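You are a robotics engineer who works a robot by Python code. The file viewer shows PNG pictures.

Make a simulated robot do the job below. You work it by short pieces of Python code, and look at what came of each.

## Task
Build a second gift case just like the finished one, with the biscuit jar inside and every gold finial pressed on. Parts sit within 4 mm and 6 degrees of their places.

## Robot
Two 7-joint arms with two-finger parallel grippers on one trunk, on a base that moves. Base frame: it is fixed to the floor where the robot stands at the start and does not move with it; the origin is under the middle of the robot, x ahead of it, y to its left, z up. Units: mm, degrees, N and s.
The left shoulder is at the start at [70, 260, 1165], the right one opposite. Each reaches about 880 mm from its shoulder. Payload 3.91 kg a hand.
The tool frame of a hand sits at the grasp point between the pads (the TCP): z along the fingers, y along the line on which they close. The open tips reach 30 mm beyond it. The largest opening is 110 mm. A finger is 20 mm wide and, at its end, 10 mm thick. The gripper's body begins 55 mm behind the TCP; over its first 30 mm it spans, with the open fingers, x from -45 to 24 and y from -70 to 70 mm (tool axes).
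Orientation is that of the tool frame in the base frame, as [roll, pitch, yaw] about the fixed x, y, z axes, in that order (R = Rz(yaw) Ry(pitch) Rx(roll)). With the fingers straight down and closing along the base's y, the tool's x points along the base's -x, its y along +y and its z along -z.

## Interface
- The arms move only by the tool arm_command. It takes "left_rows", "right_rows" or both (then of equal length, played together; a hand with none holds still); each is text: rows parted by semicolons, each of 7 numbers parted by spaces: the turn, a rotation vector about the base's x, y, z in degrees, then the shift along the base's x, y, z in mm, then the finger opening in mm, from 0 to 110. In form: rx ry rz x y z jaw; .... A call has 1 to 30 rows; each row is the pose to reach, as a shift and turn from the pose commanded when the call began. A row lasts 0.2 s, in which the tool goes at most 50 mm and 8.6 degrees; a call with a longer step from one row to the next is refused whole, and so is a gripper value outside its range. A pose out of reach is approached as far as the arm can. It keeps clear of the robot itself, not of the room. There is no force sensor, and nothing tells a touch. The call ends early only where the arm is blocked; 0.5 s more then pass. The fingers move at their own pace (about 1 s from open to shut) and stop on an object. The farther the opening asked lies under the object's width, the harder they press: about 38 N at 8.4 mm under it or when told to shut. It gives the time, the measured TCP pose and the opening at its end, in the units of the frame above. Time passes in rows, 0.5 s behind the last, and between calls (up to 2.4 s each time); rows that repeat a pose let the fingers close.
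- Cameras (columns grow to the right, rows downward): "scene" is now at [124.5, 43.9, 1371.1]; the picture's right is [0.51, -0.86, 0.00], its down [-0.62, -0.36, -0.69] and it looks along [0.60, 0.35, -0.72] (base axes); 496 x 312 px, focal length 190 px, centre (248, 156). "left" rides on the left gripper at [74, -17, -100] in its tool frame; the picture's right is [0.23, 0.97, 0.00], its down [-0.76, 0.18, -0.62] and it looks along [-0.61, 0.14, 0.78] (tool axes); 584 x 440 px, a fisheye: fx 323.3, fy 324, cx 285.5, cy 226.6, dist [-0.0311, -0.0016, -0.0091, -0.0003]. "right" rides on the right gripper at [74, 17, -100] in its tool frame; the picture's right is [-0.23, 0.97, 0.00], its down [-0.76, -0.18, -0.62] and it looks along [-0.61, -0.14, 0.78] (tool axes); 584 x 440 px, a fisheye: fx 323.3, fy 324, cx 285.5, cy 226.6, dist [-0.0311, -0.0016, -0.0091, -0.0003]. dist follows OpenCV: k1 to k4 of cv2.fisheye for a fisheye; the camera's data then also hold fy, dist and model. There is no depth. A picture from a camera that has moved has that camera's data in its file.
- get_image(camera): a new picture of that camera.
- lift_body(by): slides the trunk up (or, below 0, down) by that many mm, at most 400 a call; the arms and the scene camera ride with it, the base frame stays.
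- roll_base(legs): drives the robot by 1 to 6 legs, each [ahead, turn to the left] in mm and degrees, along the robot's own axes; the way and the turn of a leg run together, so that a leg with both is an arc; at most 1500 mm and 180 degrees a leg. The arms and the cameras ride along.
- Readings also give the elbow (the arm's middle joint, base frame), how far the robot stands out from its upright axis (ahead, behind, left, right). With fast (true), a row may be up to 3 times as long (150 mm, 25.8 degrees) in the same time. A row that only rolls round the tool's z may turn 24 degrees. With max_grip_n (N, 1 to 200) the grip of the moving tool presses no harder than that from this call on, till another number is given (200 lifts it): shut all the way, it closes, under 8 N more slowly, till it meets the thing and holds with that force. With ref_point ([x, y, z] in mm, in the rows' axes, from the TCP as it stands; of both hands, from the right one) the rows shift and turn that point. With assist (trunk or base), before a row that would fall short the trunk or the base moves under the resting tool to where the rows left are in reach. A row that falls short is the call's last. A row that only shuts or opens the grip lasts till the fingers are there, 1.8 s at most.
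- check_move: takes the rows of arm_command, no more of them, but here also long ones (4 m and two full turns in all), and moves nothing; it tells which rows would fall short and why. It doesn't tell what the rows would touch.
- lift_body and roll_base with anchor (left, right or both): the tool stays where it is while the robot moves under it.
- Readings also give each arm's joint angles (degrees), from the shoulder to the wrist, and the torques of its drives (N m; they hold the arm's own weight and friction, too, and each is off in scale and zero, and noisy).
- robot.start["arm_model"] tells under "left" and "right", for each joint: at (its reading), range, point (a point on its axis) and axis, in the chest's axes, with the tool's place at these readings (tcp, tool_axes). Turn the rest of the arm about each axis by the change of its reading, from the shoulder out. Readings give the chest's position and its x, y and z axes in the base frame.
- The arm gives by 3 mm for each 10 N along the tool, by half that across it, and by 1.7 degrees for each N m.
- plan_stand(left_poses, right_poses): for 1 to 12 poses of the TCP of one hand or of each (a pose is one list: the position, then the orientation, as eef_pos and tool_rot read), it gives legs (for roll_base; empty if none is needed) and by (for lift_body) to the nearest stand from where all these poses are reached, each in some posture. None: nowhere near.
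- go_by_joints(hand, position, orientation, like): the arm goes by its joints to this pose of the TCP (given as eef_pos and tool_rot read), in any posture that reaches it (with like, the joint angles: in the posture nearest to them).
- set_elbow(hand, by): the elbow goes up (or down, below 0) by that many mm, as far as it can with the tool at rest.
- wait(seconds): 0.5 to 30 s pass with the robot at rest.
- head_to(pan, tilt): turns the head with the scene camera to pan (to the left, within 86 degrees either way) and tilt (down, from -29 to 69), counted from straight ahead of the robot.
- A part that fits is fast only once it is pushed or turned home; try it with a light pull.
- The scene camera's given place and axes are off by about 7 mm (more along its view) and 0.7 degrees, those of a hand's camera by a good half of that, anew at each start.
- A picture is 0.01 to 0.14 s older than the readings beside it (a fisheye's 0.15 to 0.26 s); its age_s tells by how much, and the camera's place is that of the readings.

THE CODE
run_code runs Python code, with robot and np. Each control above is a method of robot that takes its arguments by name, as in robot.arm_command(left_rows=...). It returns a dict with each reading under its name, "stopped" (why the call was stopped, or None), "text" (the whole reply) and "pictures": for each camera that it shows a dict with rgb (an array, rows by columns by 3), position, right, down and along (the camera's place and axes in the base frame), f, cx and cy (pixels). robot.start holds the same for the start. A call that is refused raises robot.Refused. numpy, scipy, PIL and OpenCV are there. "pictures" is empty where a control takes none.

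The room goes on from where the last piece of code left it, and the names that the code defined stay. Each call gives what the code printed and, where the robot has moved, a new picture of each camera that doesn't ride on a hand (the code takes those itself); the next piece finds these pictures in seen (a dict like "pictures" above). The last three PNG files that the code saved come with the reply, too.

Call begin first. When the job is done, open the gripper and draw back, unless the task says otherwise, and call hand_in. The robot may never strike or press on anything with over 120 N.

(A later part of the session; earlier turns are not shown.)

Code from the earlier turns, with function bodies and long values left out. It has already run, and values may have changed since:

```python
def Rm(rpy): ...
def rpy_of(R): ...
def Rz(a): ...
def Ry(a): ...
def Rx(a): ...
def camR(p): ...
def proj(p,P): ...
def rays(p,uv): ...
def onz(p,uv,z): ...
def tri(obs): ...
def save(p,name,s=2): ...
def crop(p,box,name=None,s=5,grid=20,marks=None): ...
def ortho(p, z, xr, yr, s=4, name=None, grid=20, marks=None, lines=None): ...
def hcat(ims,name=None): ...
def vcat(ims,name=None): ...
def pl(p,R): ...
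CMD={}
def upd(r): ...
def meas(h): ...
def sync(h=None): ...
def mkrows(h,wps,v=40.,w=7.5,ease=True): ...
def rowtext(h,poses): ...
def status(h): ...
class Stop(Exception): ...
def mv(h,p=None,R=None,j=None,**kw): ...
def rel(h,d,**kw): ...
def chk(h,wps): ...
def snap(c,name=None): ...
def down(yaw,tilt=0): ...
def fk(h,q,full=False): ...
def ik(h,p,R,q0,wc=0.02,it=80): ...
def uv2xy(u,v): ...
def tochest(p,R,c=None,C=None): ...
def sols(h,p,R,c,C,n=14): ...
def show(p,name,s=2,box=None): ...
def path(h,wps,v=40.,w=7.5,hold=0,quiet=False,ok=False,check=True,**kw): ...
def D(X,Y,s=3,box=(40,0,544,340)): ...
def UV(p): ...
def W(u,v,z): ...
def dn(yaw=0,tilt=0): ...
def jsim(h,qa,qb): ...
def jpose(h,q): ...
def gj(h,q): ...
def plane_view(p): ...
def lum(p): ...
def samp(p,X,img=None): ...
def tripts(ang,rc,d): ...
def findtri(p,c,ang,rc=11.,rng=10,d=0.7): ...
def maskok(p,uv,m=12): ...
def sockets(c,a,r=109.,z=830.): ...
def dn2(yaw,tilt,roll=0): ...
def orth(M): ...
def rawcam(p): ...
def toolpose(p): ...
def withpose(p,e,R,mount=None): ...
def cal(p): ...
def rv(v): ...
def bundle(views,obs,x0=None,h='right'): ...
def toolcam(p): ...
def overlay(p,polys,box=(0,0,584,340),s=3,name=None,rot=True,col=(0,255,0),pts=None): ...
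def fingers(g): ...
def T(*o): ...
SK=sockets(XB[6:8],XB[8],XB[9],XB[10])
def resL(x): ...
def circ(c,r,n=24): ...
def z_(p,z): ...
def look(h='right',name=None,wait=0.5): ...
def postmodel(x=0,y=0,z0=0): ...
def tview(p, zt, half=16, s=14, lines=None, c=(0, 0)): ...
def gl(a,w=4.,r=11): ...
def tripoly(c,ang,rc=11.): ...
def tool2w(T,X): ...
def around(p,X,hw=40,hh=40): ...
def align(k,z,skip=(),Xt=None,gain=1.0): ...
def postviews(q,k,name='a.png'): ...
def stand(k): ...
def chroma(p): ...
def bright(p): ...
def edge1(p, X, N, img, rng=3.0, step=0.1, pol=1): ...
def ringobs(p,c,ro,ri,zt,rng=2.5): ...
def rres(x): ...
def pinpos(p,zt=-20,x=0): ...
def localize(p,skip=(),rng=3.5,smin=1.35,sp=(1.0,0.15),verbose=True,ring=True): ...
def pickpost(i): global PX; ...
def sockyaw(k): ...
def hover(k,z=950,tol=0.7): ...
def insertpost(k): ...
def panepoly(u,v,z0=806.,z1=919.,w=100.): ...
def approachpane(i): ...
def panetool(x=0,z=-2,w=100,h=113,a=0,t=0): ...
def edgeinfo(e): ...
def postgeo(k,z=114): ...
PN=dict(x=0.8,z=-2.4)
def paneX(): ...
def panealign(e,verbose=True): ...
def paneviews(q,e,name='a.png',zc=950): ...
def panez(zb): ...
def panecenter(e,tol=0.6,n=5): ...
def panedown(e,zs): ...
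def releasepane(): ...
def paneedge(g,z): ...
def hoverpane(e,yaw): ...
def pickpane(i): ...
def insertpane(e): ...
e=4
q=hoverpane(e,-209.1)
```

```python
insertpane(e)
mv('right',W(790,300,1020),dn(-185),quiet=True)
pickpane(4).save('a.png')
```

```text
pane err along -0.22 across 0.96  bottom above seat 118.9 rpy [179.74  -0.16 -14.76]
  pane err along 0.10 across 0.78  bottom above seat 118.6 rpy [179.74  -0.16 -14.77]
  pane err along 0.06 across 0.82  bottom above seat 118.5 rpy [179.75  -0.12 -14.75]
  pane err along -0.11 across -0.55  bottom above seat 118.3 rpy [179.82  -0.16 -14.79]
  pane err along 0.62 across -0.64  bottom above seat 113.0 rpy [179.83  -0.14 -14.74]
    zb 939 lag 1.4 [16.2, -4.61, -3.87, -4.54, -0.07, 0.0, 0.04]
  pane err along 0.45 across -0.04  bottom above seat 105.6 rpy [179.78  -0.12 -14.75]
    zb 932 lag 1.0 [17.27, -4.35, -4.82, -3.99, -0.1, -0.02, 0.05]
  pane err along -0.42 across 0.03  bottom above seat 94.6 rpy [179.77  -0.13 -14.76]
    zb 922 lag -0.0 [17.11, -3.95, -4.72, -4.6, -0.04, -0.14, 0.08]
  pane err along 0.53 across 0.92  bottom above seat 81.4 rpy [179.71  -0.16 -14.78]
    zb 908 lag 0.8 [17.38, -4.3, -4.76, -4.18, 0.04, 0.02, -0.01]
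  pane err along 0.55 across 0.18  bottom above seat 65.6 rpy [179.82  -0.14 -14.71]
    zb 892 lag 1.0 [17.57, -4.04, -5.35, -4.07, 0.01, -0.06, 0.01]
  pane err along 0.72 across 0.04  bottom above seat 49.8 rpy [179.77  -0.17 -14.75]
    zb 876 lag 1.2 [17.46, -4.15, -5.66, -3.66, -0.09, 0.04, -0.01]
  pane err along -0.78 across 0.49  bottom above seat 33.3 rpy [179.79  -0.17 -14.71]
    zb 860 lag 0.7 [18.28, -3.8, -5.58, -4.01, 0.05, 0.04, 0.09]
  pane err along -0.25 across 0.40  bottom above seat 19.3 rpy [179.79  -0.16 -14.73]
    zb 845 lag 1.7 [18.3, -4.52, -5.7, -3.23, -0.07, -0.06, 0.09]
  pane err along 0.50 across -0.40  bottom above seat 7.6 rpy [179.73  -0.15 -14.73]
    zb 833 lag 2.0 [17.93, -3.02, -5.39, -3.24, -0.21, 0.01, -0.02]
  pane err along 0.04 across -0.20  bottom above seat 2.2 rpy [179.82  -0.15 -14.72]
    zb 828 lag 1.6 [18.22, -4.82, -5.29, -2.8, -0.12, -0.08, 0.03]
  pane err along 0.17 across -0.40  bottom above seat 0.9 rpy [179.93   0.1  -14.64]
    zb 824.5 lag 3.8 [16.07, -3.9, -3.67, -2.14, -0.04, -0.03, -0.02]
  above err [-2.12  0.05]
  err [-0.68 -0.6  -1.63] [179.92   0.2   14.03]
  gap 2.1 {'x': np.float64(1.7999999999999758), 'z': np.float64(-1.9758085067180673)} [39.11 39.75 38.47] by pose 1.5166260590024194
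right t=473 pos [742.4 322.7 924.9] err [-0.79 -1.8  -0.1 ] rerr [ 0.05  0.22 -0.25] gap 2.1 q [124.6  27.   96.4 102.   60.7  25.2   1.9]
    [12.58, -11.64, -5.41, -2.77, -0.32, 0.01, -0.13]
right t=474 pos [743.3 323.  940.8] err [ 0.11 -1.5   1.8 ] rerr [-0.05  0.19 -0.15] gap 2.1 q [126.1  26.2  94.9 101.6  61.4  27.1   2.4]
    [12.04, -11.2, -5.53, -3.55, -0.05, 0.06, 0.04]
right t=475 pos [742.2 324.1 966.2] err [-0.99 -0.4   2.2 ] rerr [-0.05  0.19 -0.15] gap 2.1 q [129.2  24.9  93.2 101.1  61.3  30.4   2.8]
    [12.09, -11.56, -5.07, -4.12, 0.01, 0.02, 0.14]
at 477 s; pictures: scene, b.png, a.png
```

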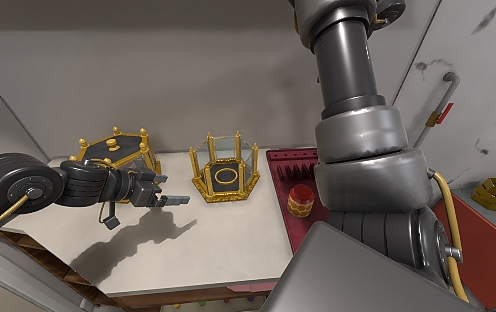

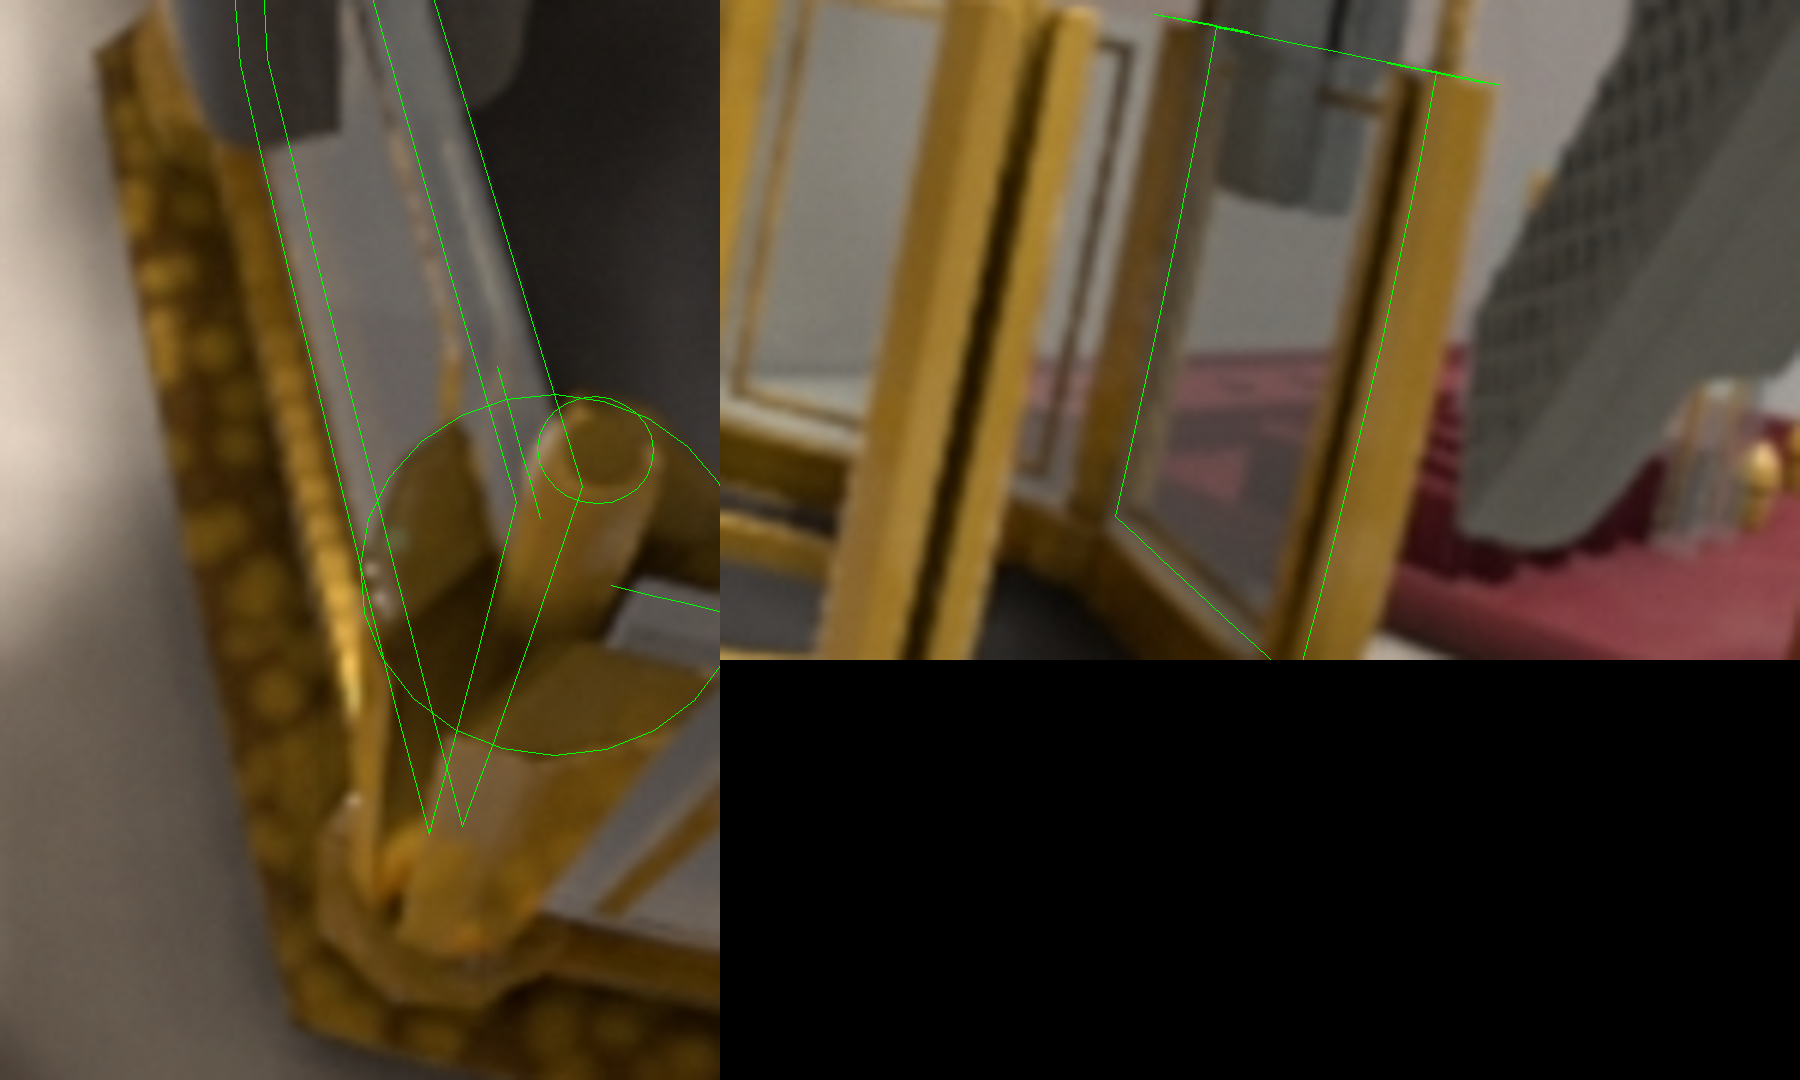

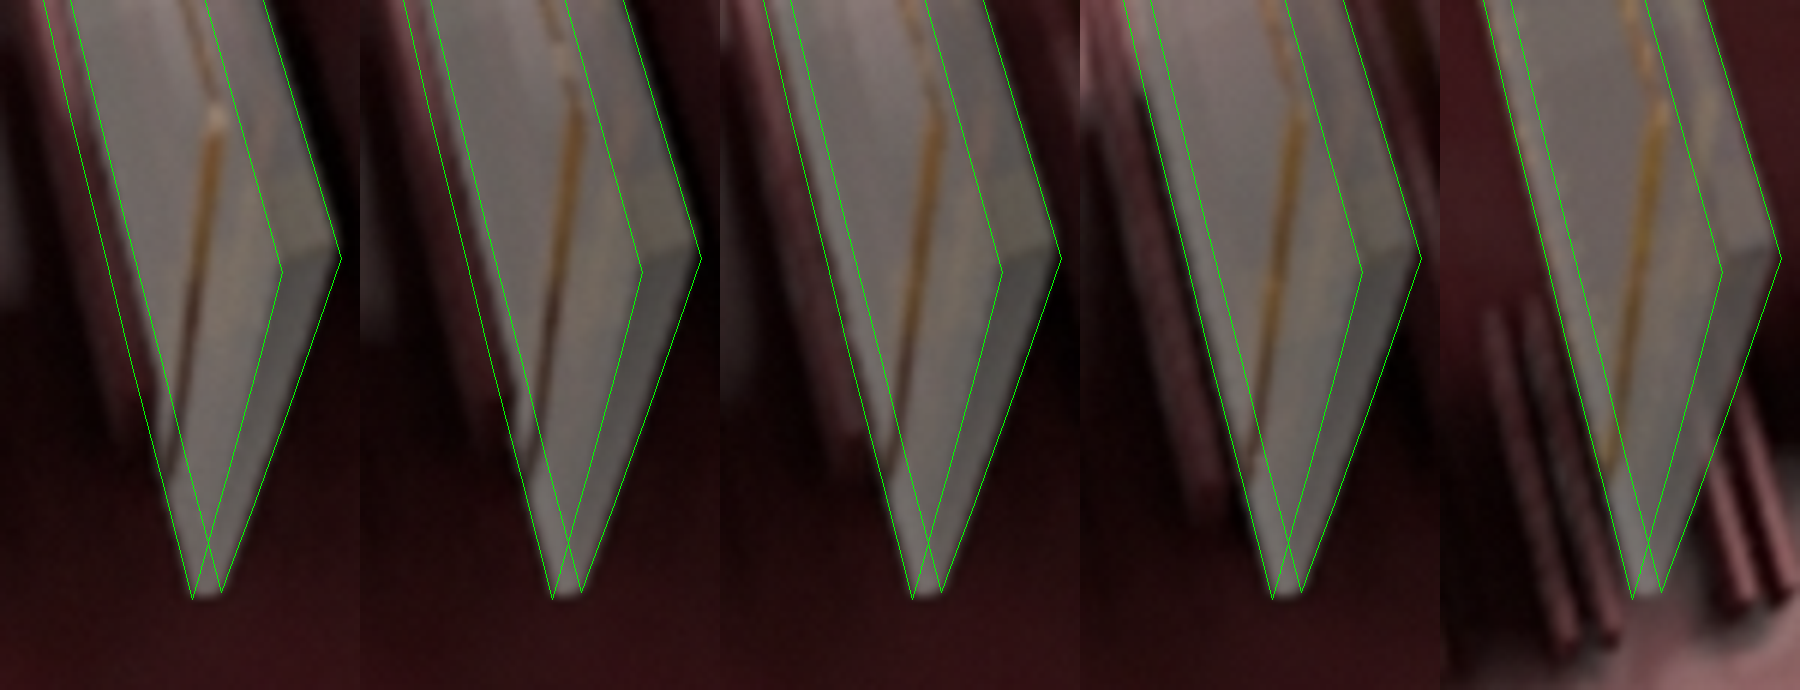

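```python
mv('left',W(605,660,945),dn(-45,54),hold=2)
PN.update(z=-2.8,x=1.6)
e=2; q=hoverpane(e,-149.1)
paneviews(q,e,'a.png')
```

```text
left t=478 pos [423.3 788.2 945. ] err [-2.    0.33  0.  ] rerr [-0.05 -0.09  0.05] gap 110.1 q [ 87.3   6.1 -83.9  88.5 -42.2   5.   83. ]
  loc [] ring 37 corr [-0.37 -0.38 -0.45] [-0.04  0.04 -0.02] medres 0.26
  pane err along -1.25 across 2.88  bottom above seat 158.5 rpy [-179.97   -0.02   44.71]
  pane err along -0.43 across -0.28  bottom above seat 141.6 rpy [-179.96   -0.05   44.74]
at 483 s; pictures: scene, a.png
```

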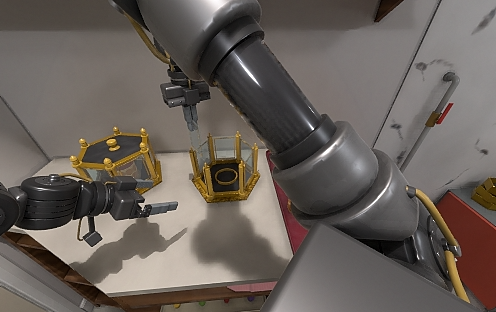

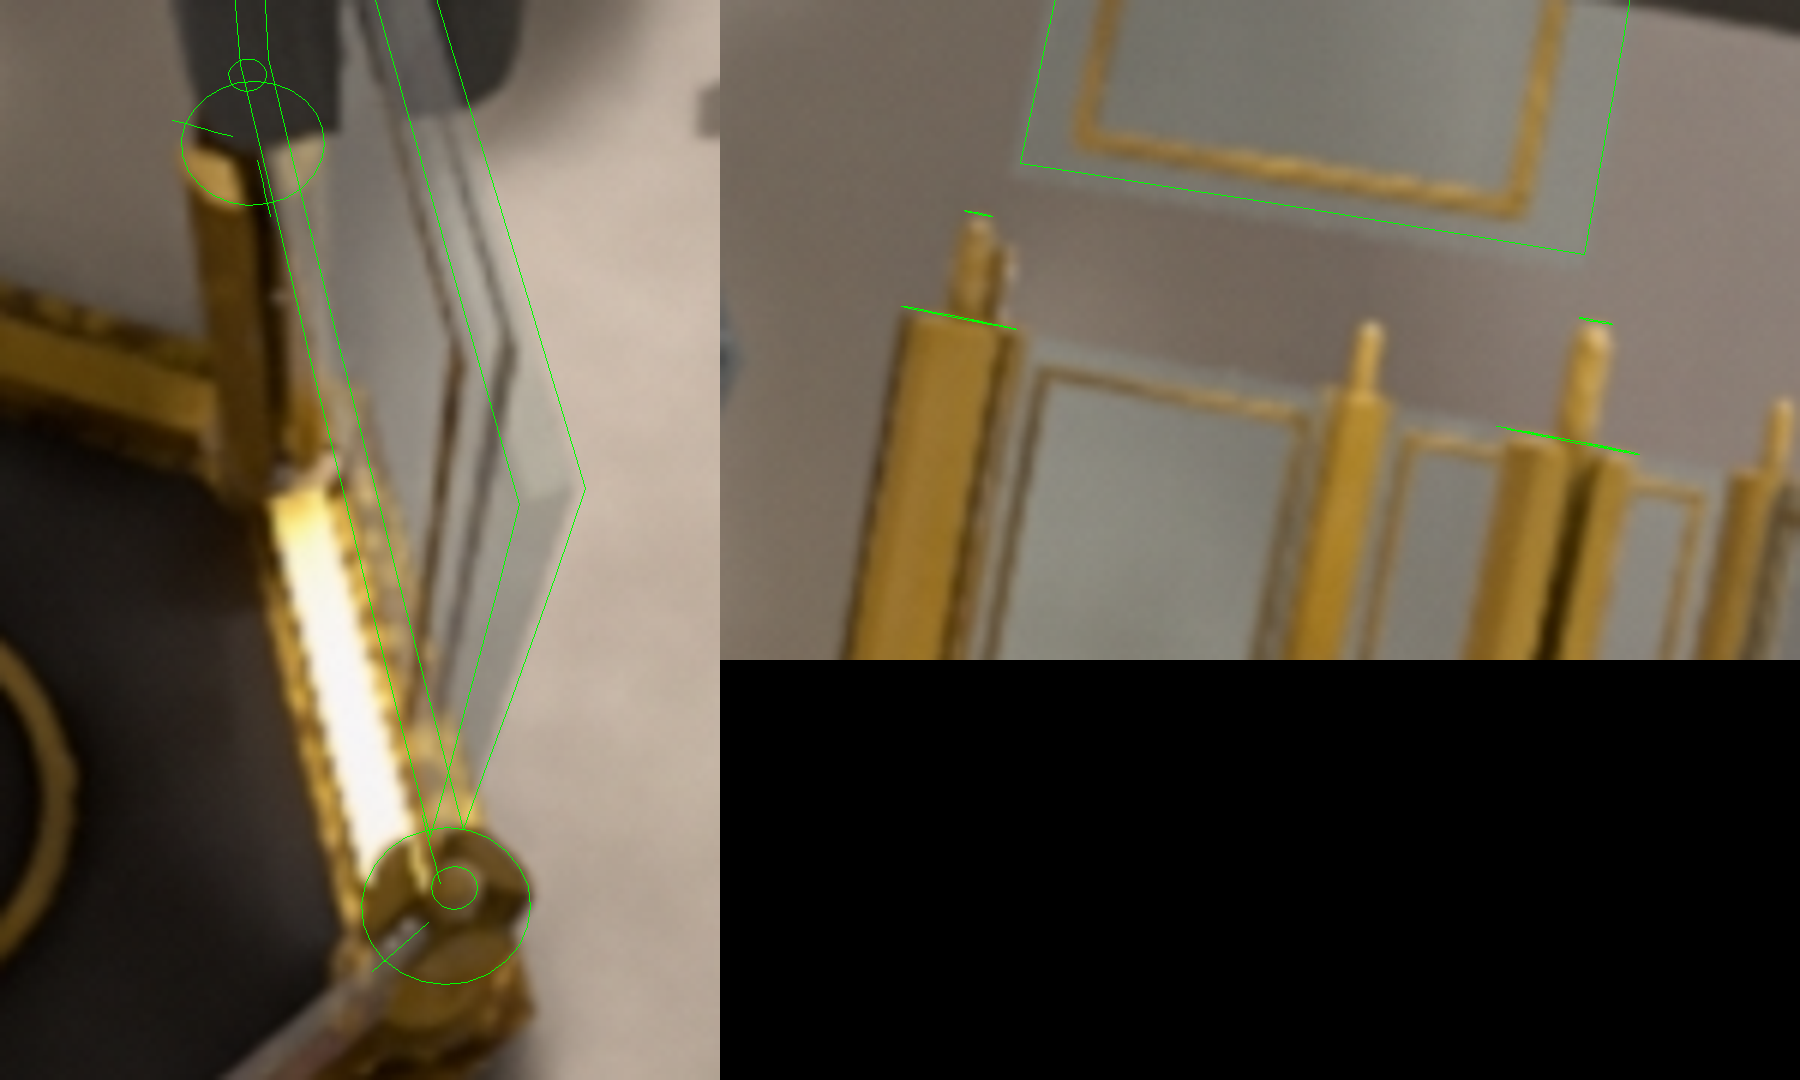

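```python
insertpane(e)
mv('right',W(790,300,1020),dn(-175),quiet=True)
pickpane(5).save('a.png')
```

```text
pane err along -0.51 across -1.75  bottom above seat 118.3 rpy [-179.99   -0.04   44.73]
  pane err along 0.12 across -0.47  bottom above seat 118.2 rpy [-179.96   -0.01   44.69]
  pane err along -0.38 across -0.01  bottom above seat 111.8 rpy [-179.94   -0.     44.74]
    zb 939 lag 0.2 [20.28, -1.34, -4.42, -4.69, -0.04, -0.11, 0.11]
  pane err along -0.73 across -0.33  bottom above seat 105.5 rpy [179.97   0.04  44.73]
    zb 932 lag 0.9 [20.32, -1.83, -4.05, -4.24, -0.11, -0.04, -0.02]
  pane err along 0.25 across -0.21  bottom above seat 95.1 rpy [-179.96    0.02   44.7 ]
    zb 922 lag 0.5 [20.14, -1.31, -4.43, -4.64, -0.06, 0.03, 0.13]
  pane err along 0.03 across 0.28  bottom above seat 81.5 rpy [-179.98   -0.06   44.75]
    zb 908 lag 1.0 [20.68, -1.17, -4.31, -4.71, -0.14, -0.14, -0.07]
  pane err along 0.23 across -0.29  bottom above seat 65.4 rpy [-179.93   -0.06   44.8 ]
    zb 892 lag 0.8 [21.32, -1.2, -4.3, -4.56, -0.07, -0.05, 0.03]
  pane err along -0.24 across -0.43  bottom above seat 49.0 rpy [-179.93   -0.     44.8 ]
    zb 876 lag 0.4 [20.91, -0.97, -4.55, -4.18, -0.01, -0.03, -0.1]
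  pane err along 0.21 across -0.91  bottom above seat 33.3 rpy [-179.97   -0.04   44.73]
    zb 860 lag 0.7 [21.44, -1.07, -4.72, -4.16, -0.12, -0.02, 0.03]
  pane err along -0.77 across 1.26  bottom above seat 18.5 rpy [-179.93   -0.02   44.77]
    zb 845 lag 0.9 [20.62, -1.3, -4.98, -2.96, -0.17, -0.06, 0.07]
  pane err along -0.44 across -0.02  bottom above seat 6.6 rpy [-179.87    0.     44.76]
    zb 833 lag 1.0 [22.07, -0.54, -5.61, -3.55, -0.02, 0.01, 0.01]
  pane err along -0.20 across 0.12  bottom above seat 2.1 rpy [-179.93   -0.07   44.8 ]
    zb 828 lag 1.5 [21.2, -1.39, -5.27, -3.89, -0.12, -0.04, -0.01]
  pane err along 0.00 across 0.08  bottom above seat 1.2 rpy [-179.93    0.12   44.79]
    zb 824.5 lag 4.1 [18.58, -0.53, -4.18, -2.83, -0.06, -0.13, -0.12]
  above err [-2.42 -2.52]
  err [ 0.55  0.95 -2.04] [-179.8     0.2    14.25]
  gap 2.1 {'x': np.float64(0.29999999999998117), 'z': np.float64(-2.200984686765878)} [43.32 45.61 45.75] by pose -0.041866136607950466
right t=515 pos [750.4 292.1 925.4] err [-0.92 -0.92  0.4 ] rerr [-0.24  0.15 -0.05] gap 2.1 q [130.3  31.3  97.9  99.9  53.4  28.1  -2.5]
    [11.93, -13.47, -3.91, -3.09, 0.49, 0.1, 0.09]
right t=516 pos [750.4 291.9 940.6] err [-0.92 -1.12  1.6 ] rerr [0.17 0.15 0.05] gap 2.1 q [131.9  30.6  96.3  99.3  54.3  30.1  -2.2]
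    [11.29, -13.82, -4.92, -4.34, -0.05, 0.1, 0.07]
right t=518 pos [749.2 292.7 964.7] err [-2.12 -0.32  0.7 ] rerr [0.05 0.22 0.05] gap 2.1 q [134.2  29.1  94.   98.9  55.4  33.   -1.6]
    [10.12, -13.72, -4.77, -3.57, 0.0, -0.08, -0.06]
at 519 s; pictures: scene, b.png, a.png
```

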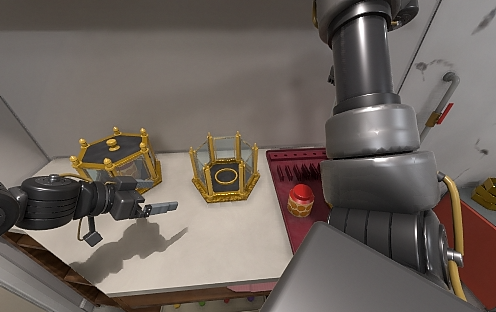

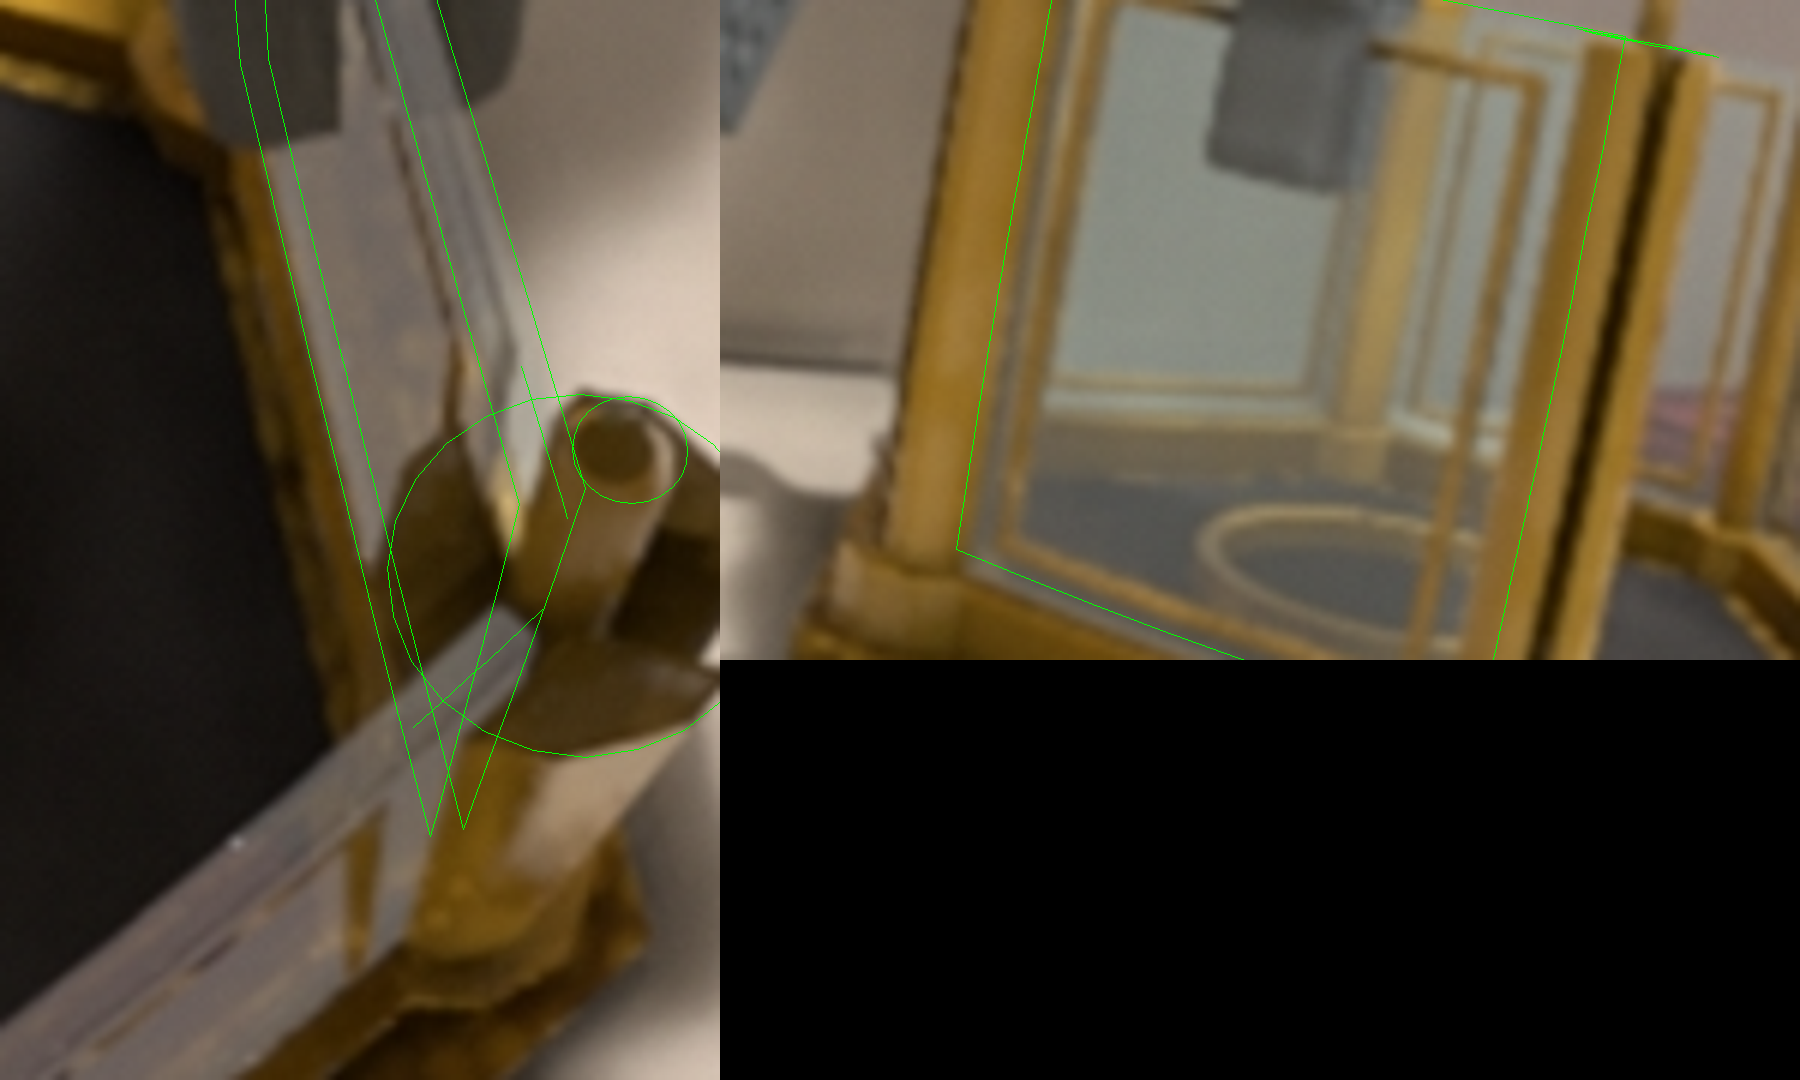

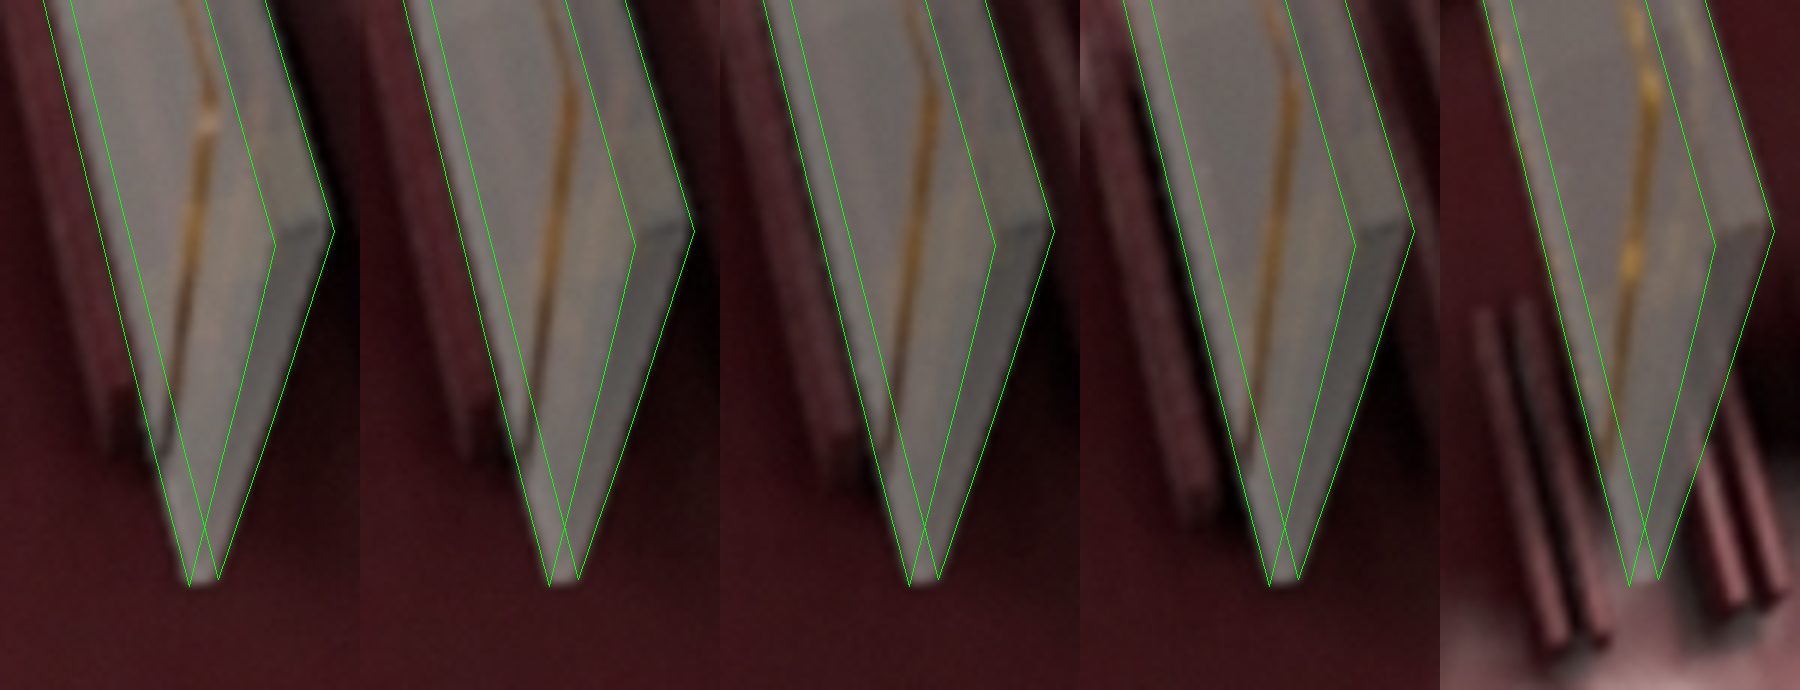

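```python
PN.update(z=-2.6,x=0.2)
mv('right',W(740,350,1100),dn(-130),quiet=True)
e=3; q=hoverpane(e,-89.1)
paneviews(q,e,'a.png')
```

```text
loc [] ring 37 corr [-0.11  0.04 -0.6 ] [-0.    0.05  0.  ] medres 0.28
  pane err along -0.22 across -0.43  bottom above seat 157.0 rpy [-179.92   -0.14  105.  ]
  pane err along -0.18 across -0.33  bottom above seat 140.3 rpy [179.99  -0.14 104.95]
at 526 s; pictures: scene, a.png
```

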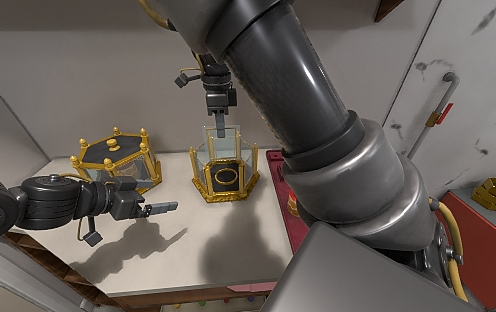

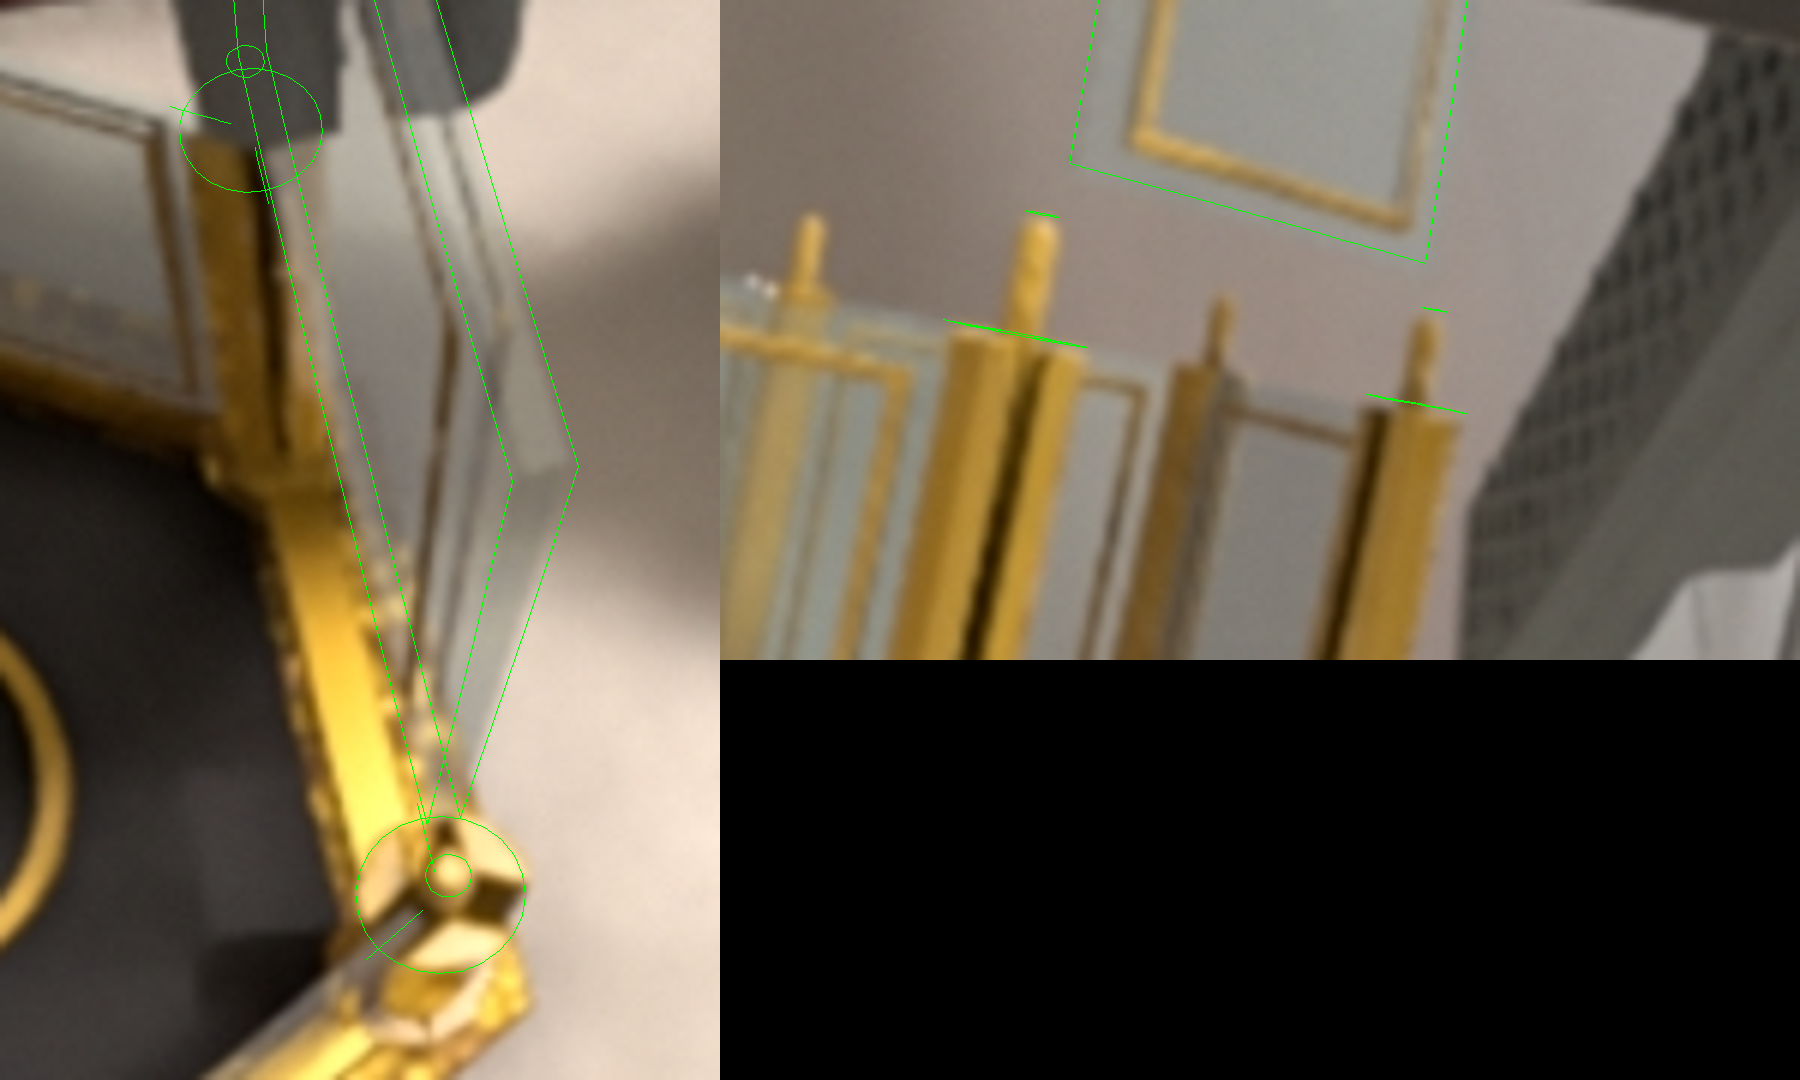

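```python
insertpane(e)
mv('right',W(800,470,1090),dn(-90),j=110,hold=1)
q=localize(look('right','OV2'))
overlay(q,[circ(SK[i]+[0,0,132],2.5) for i in range(6)],box=(100,0,500,260),s=4,name='a.png')
l=look('left','OVL2',wait=0); show(l,'c.png',s=5,box=(160,60,440,290))
```

```text
pane err along 0.19 across -0.77  bottom above seat 118.9 rpy [-180.     -0.12  104.98]
  pane err along 0.22 across -0.76  bottom above seat 118.8 rpy [-179.99   -0.13  104.98]
  pane err along 0.35 across -0.54  bottom above seat 118.6 rpy [-179.99   -0.13  104.98]
  pane err along -0.11 across 0.40  bottom above seat 112.2 rpy [-179.93   -0.11  104.94]
    zb 939 lag 0.6 [16.19, -1.02, -3.86, -4.9, -0.06, -0.03, 0.13]
  pane err along -0.26 across 0.11  bottom above seat 105.3 rpy [-179.99   -0.11  105.  ]
    zb 932 lag 0.7 [16.35, -0.84, -4.17, -4.46, -0.01, -0.13, -0.04]
  pane err along 0.12 across 0.34  bottom above seat 95.8 rpy [179.94  -0.11 104.99]
    zb 922 lag 1.2 [16.32, -1.65, -3.91, -4.65, -0.16, -0.06, 0.04]
  pane err along -0.01 across -0.00  bottom above seat 81.2 rpy [179.98  -0.04 104.97]
    zb 908 lag 0.6 [16.54, -1.71, -4.21, -4.31, -0.15, -0.16, 0.0]
  pane err along -0.05 across 0.30  bottom above seat 65.5 rpy [-179.98   -0.11  105.  ]
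    zb 892 lag 0.9 [16.95, -2.33, -3.9, -4.34, -0.04, 0.0, 0.06]
  pane err along -0.34 across 0.01  bottom above seat 49.9 rpy [-179.96   -0.1   104.97]
    zb 876 lag 1.4 [17.21, -1.54, -4.19, -3.96, -0.07, -0.04, 0.09]
  pane err along 0.80 across -0.25  bottom above seat 33.3 rpy [-179.99   -0.1   104.98]
    zb 860 lag 0.8 [18.3, -1.57, -3.66, -3.6, -0.07, -0.07, 0.08]
  pane err along -0.65 across 0.40  bottom above seat 19.1 rpy [180.    -0.12 104.95]
    zb 845 lag 1.5 [17.99, -1.15, -3.99, -3.21, 0.0, -0.08, -0.1]
  pane err along -0.39 across -0.28  bottom above seat 7.5 rpy [-179.94   -0.13  104.99]
    zb 833 lag 1.9 [18.57, -1.65, -4.32, -3.18, 0.02, 0.02, 0.13]
  pane err along -0.12 across -0.85  bottom above seat 1.9 rpy [179.97  -0.1  104.93]
    zb 828 lag 1.4 [17.91, -1.38, -4.38, -4.15, -0.02, -0.04, 0.07]
  pane err along -0.07 across -0.61  bottom above seat 0.6 rpy [-179.98    0.11  104.96]
    zb 824.5 lag 3.5 [16.71, -1.26, -3.89, -2.44, -0.17, -0.21, -0.05]
right t=551 pos [ 660.4  650.9 1091.5] err [-0.43 -0.41  1.5 ] rerr [-0.27 -0.17 -0.05] gap 109.6 q [142.8  -2.3 129.4  89.7  53.5  53.1 -40.6]
  loc [] ring 37 corr [-0.41  0.06 -0.1 ] [-0.01  0.03  0.  ] medres 0.24
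at 552 s; pictures: scene, b.png, a.png, c.png
```

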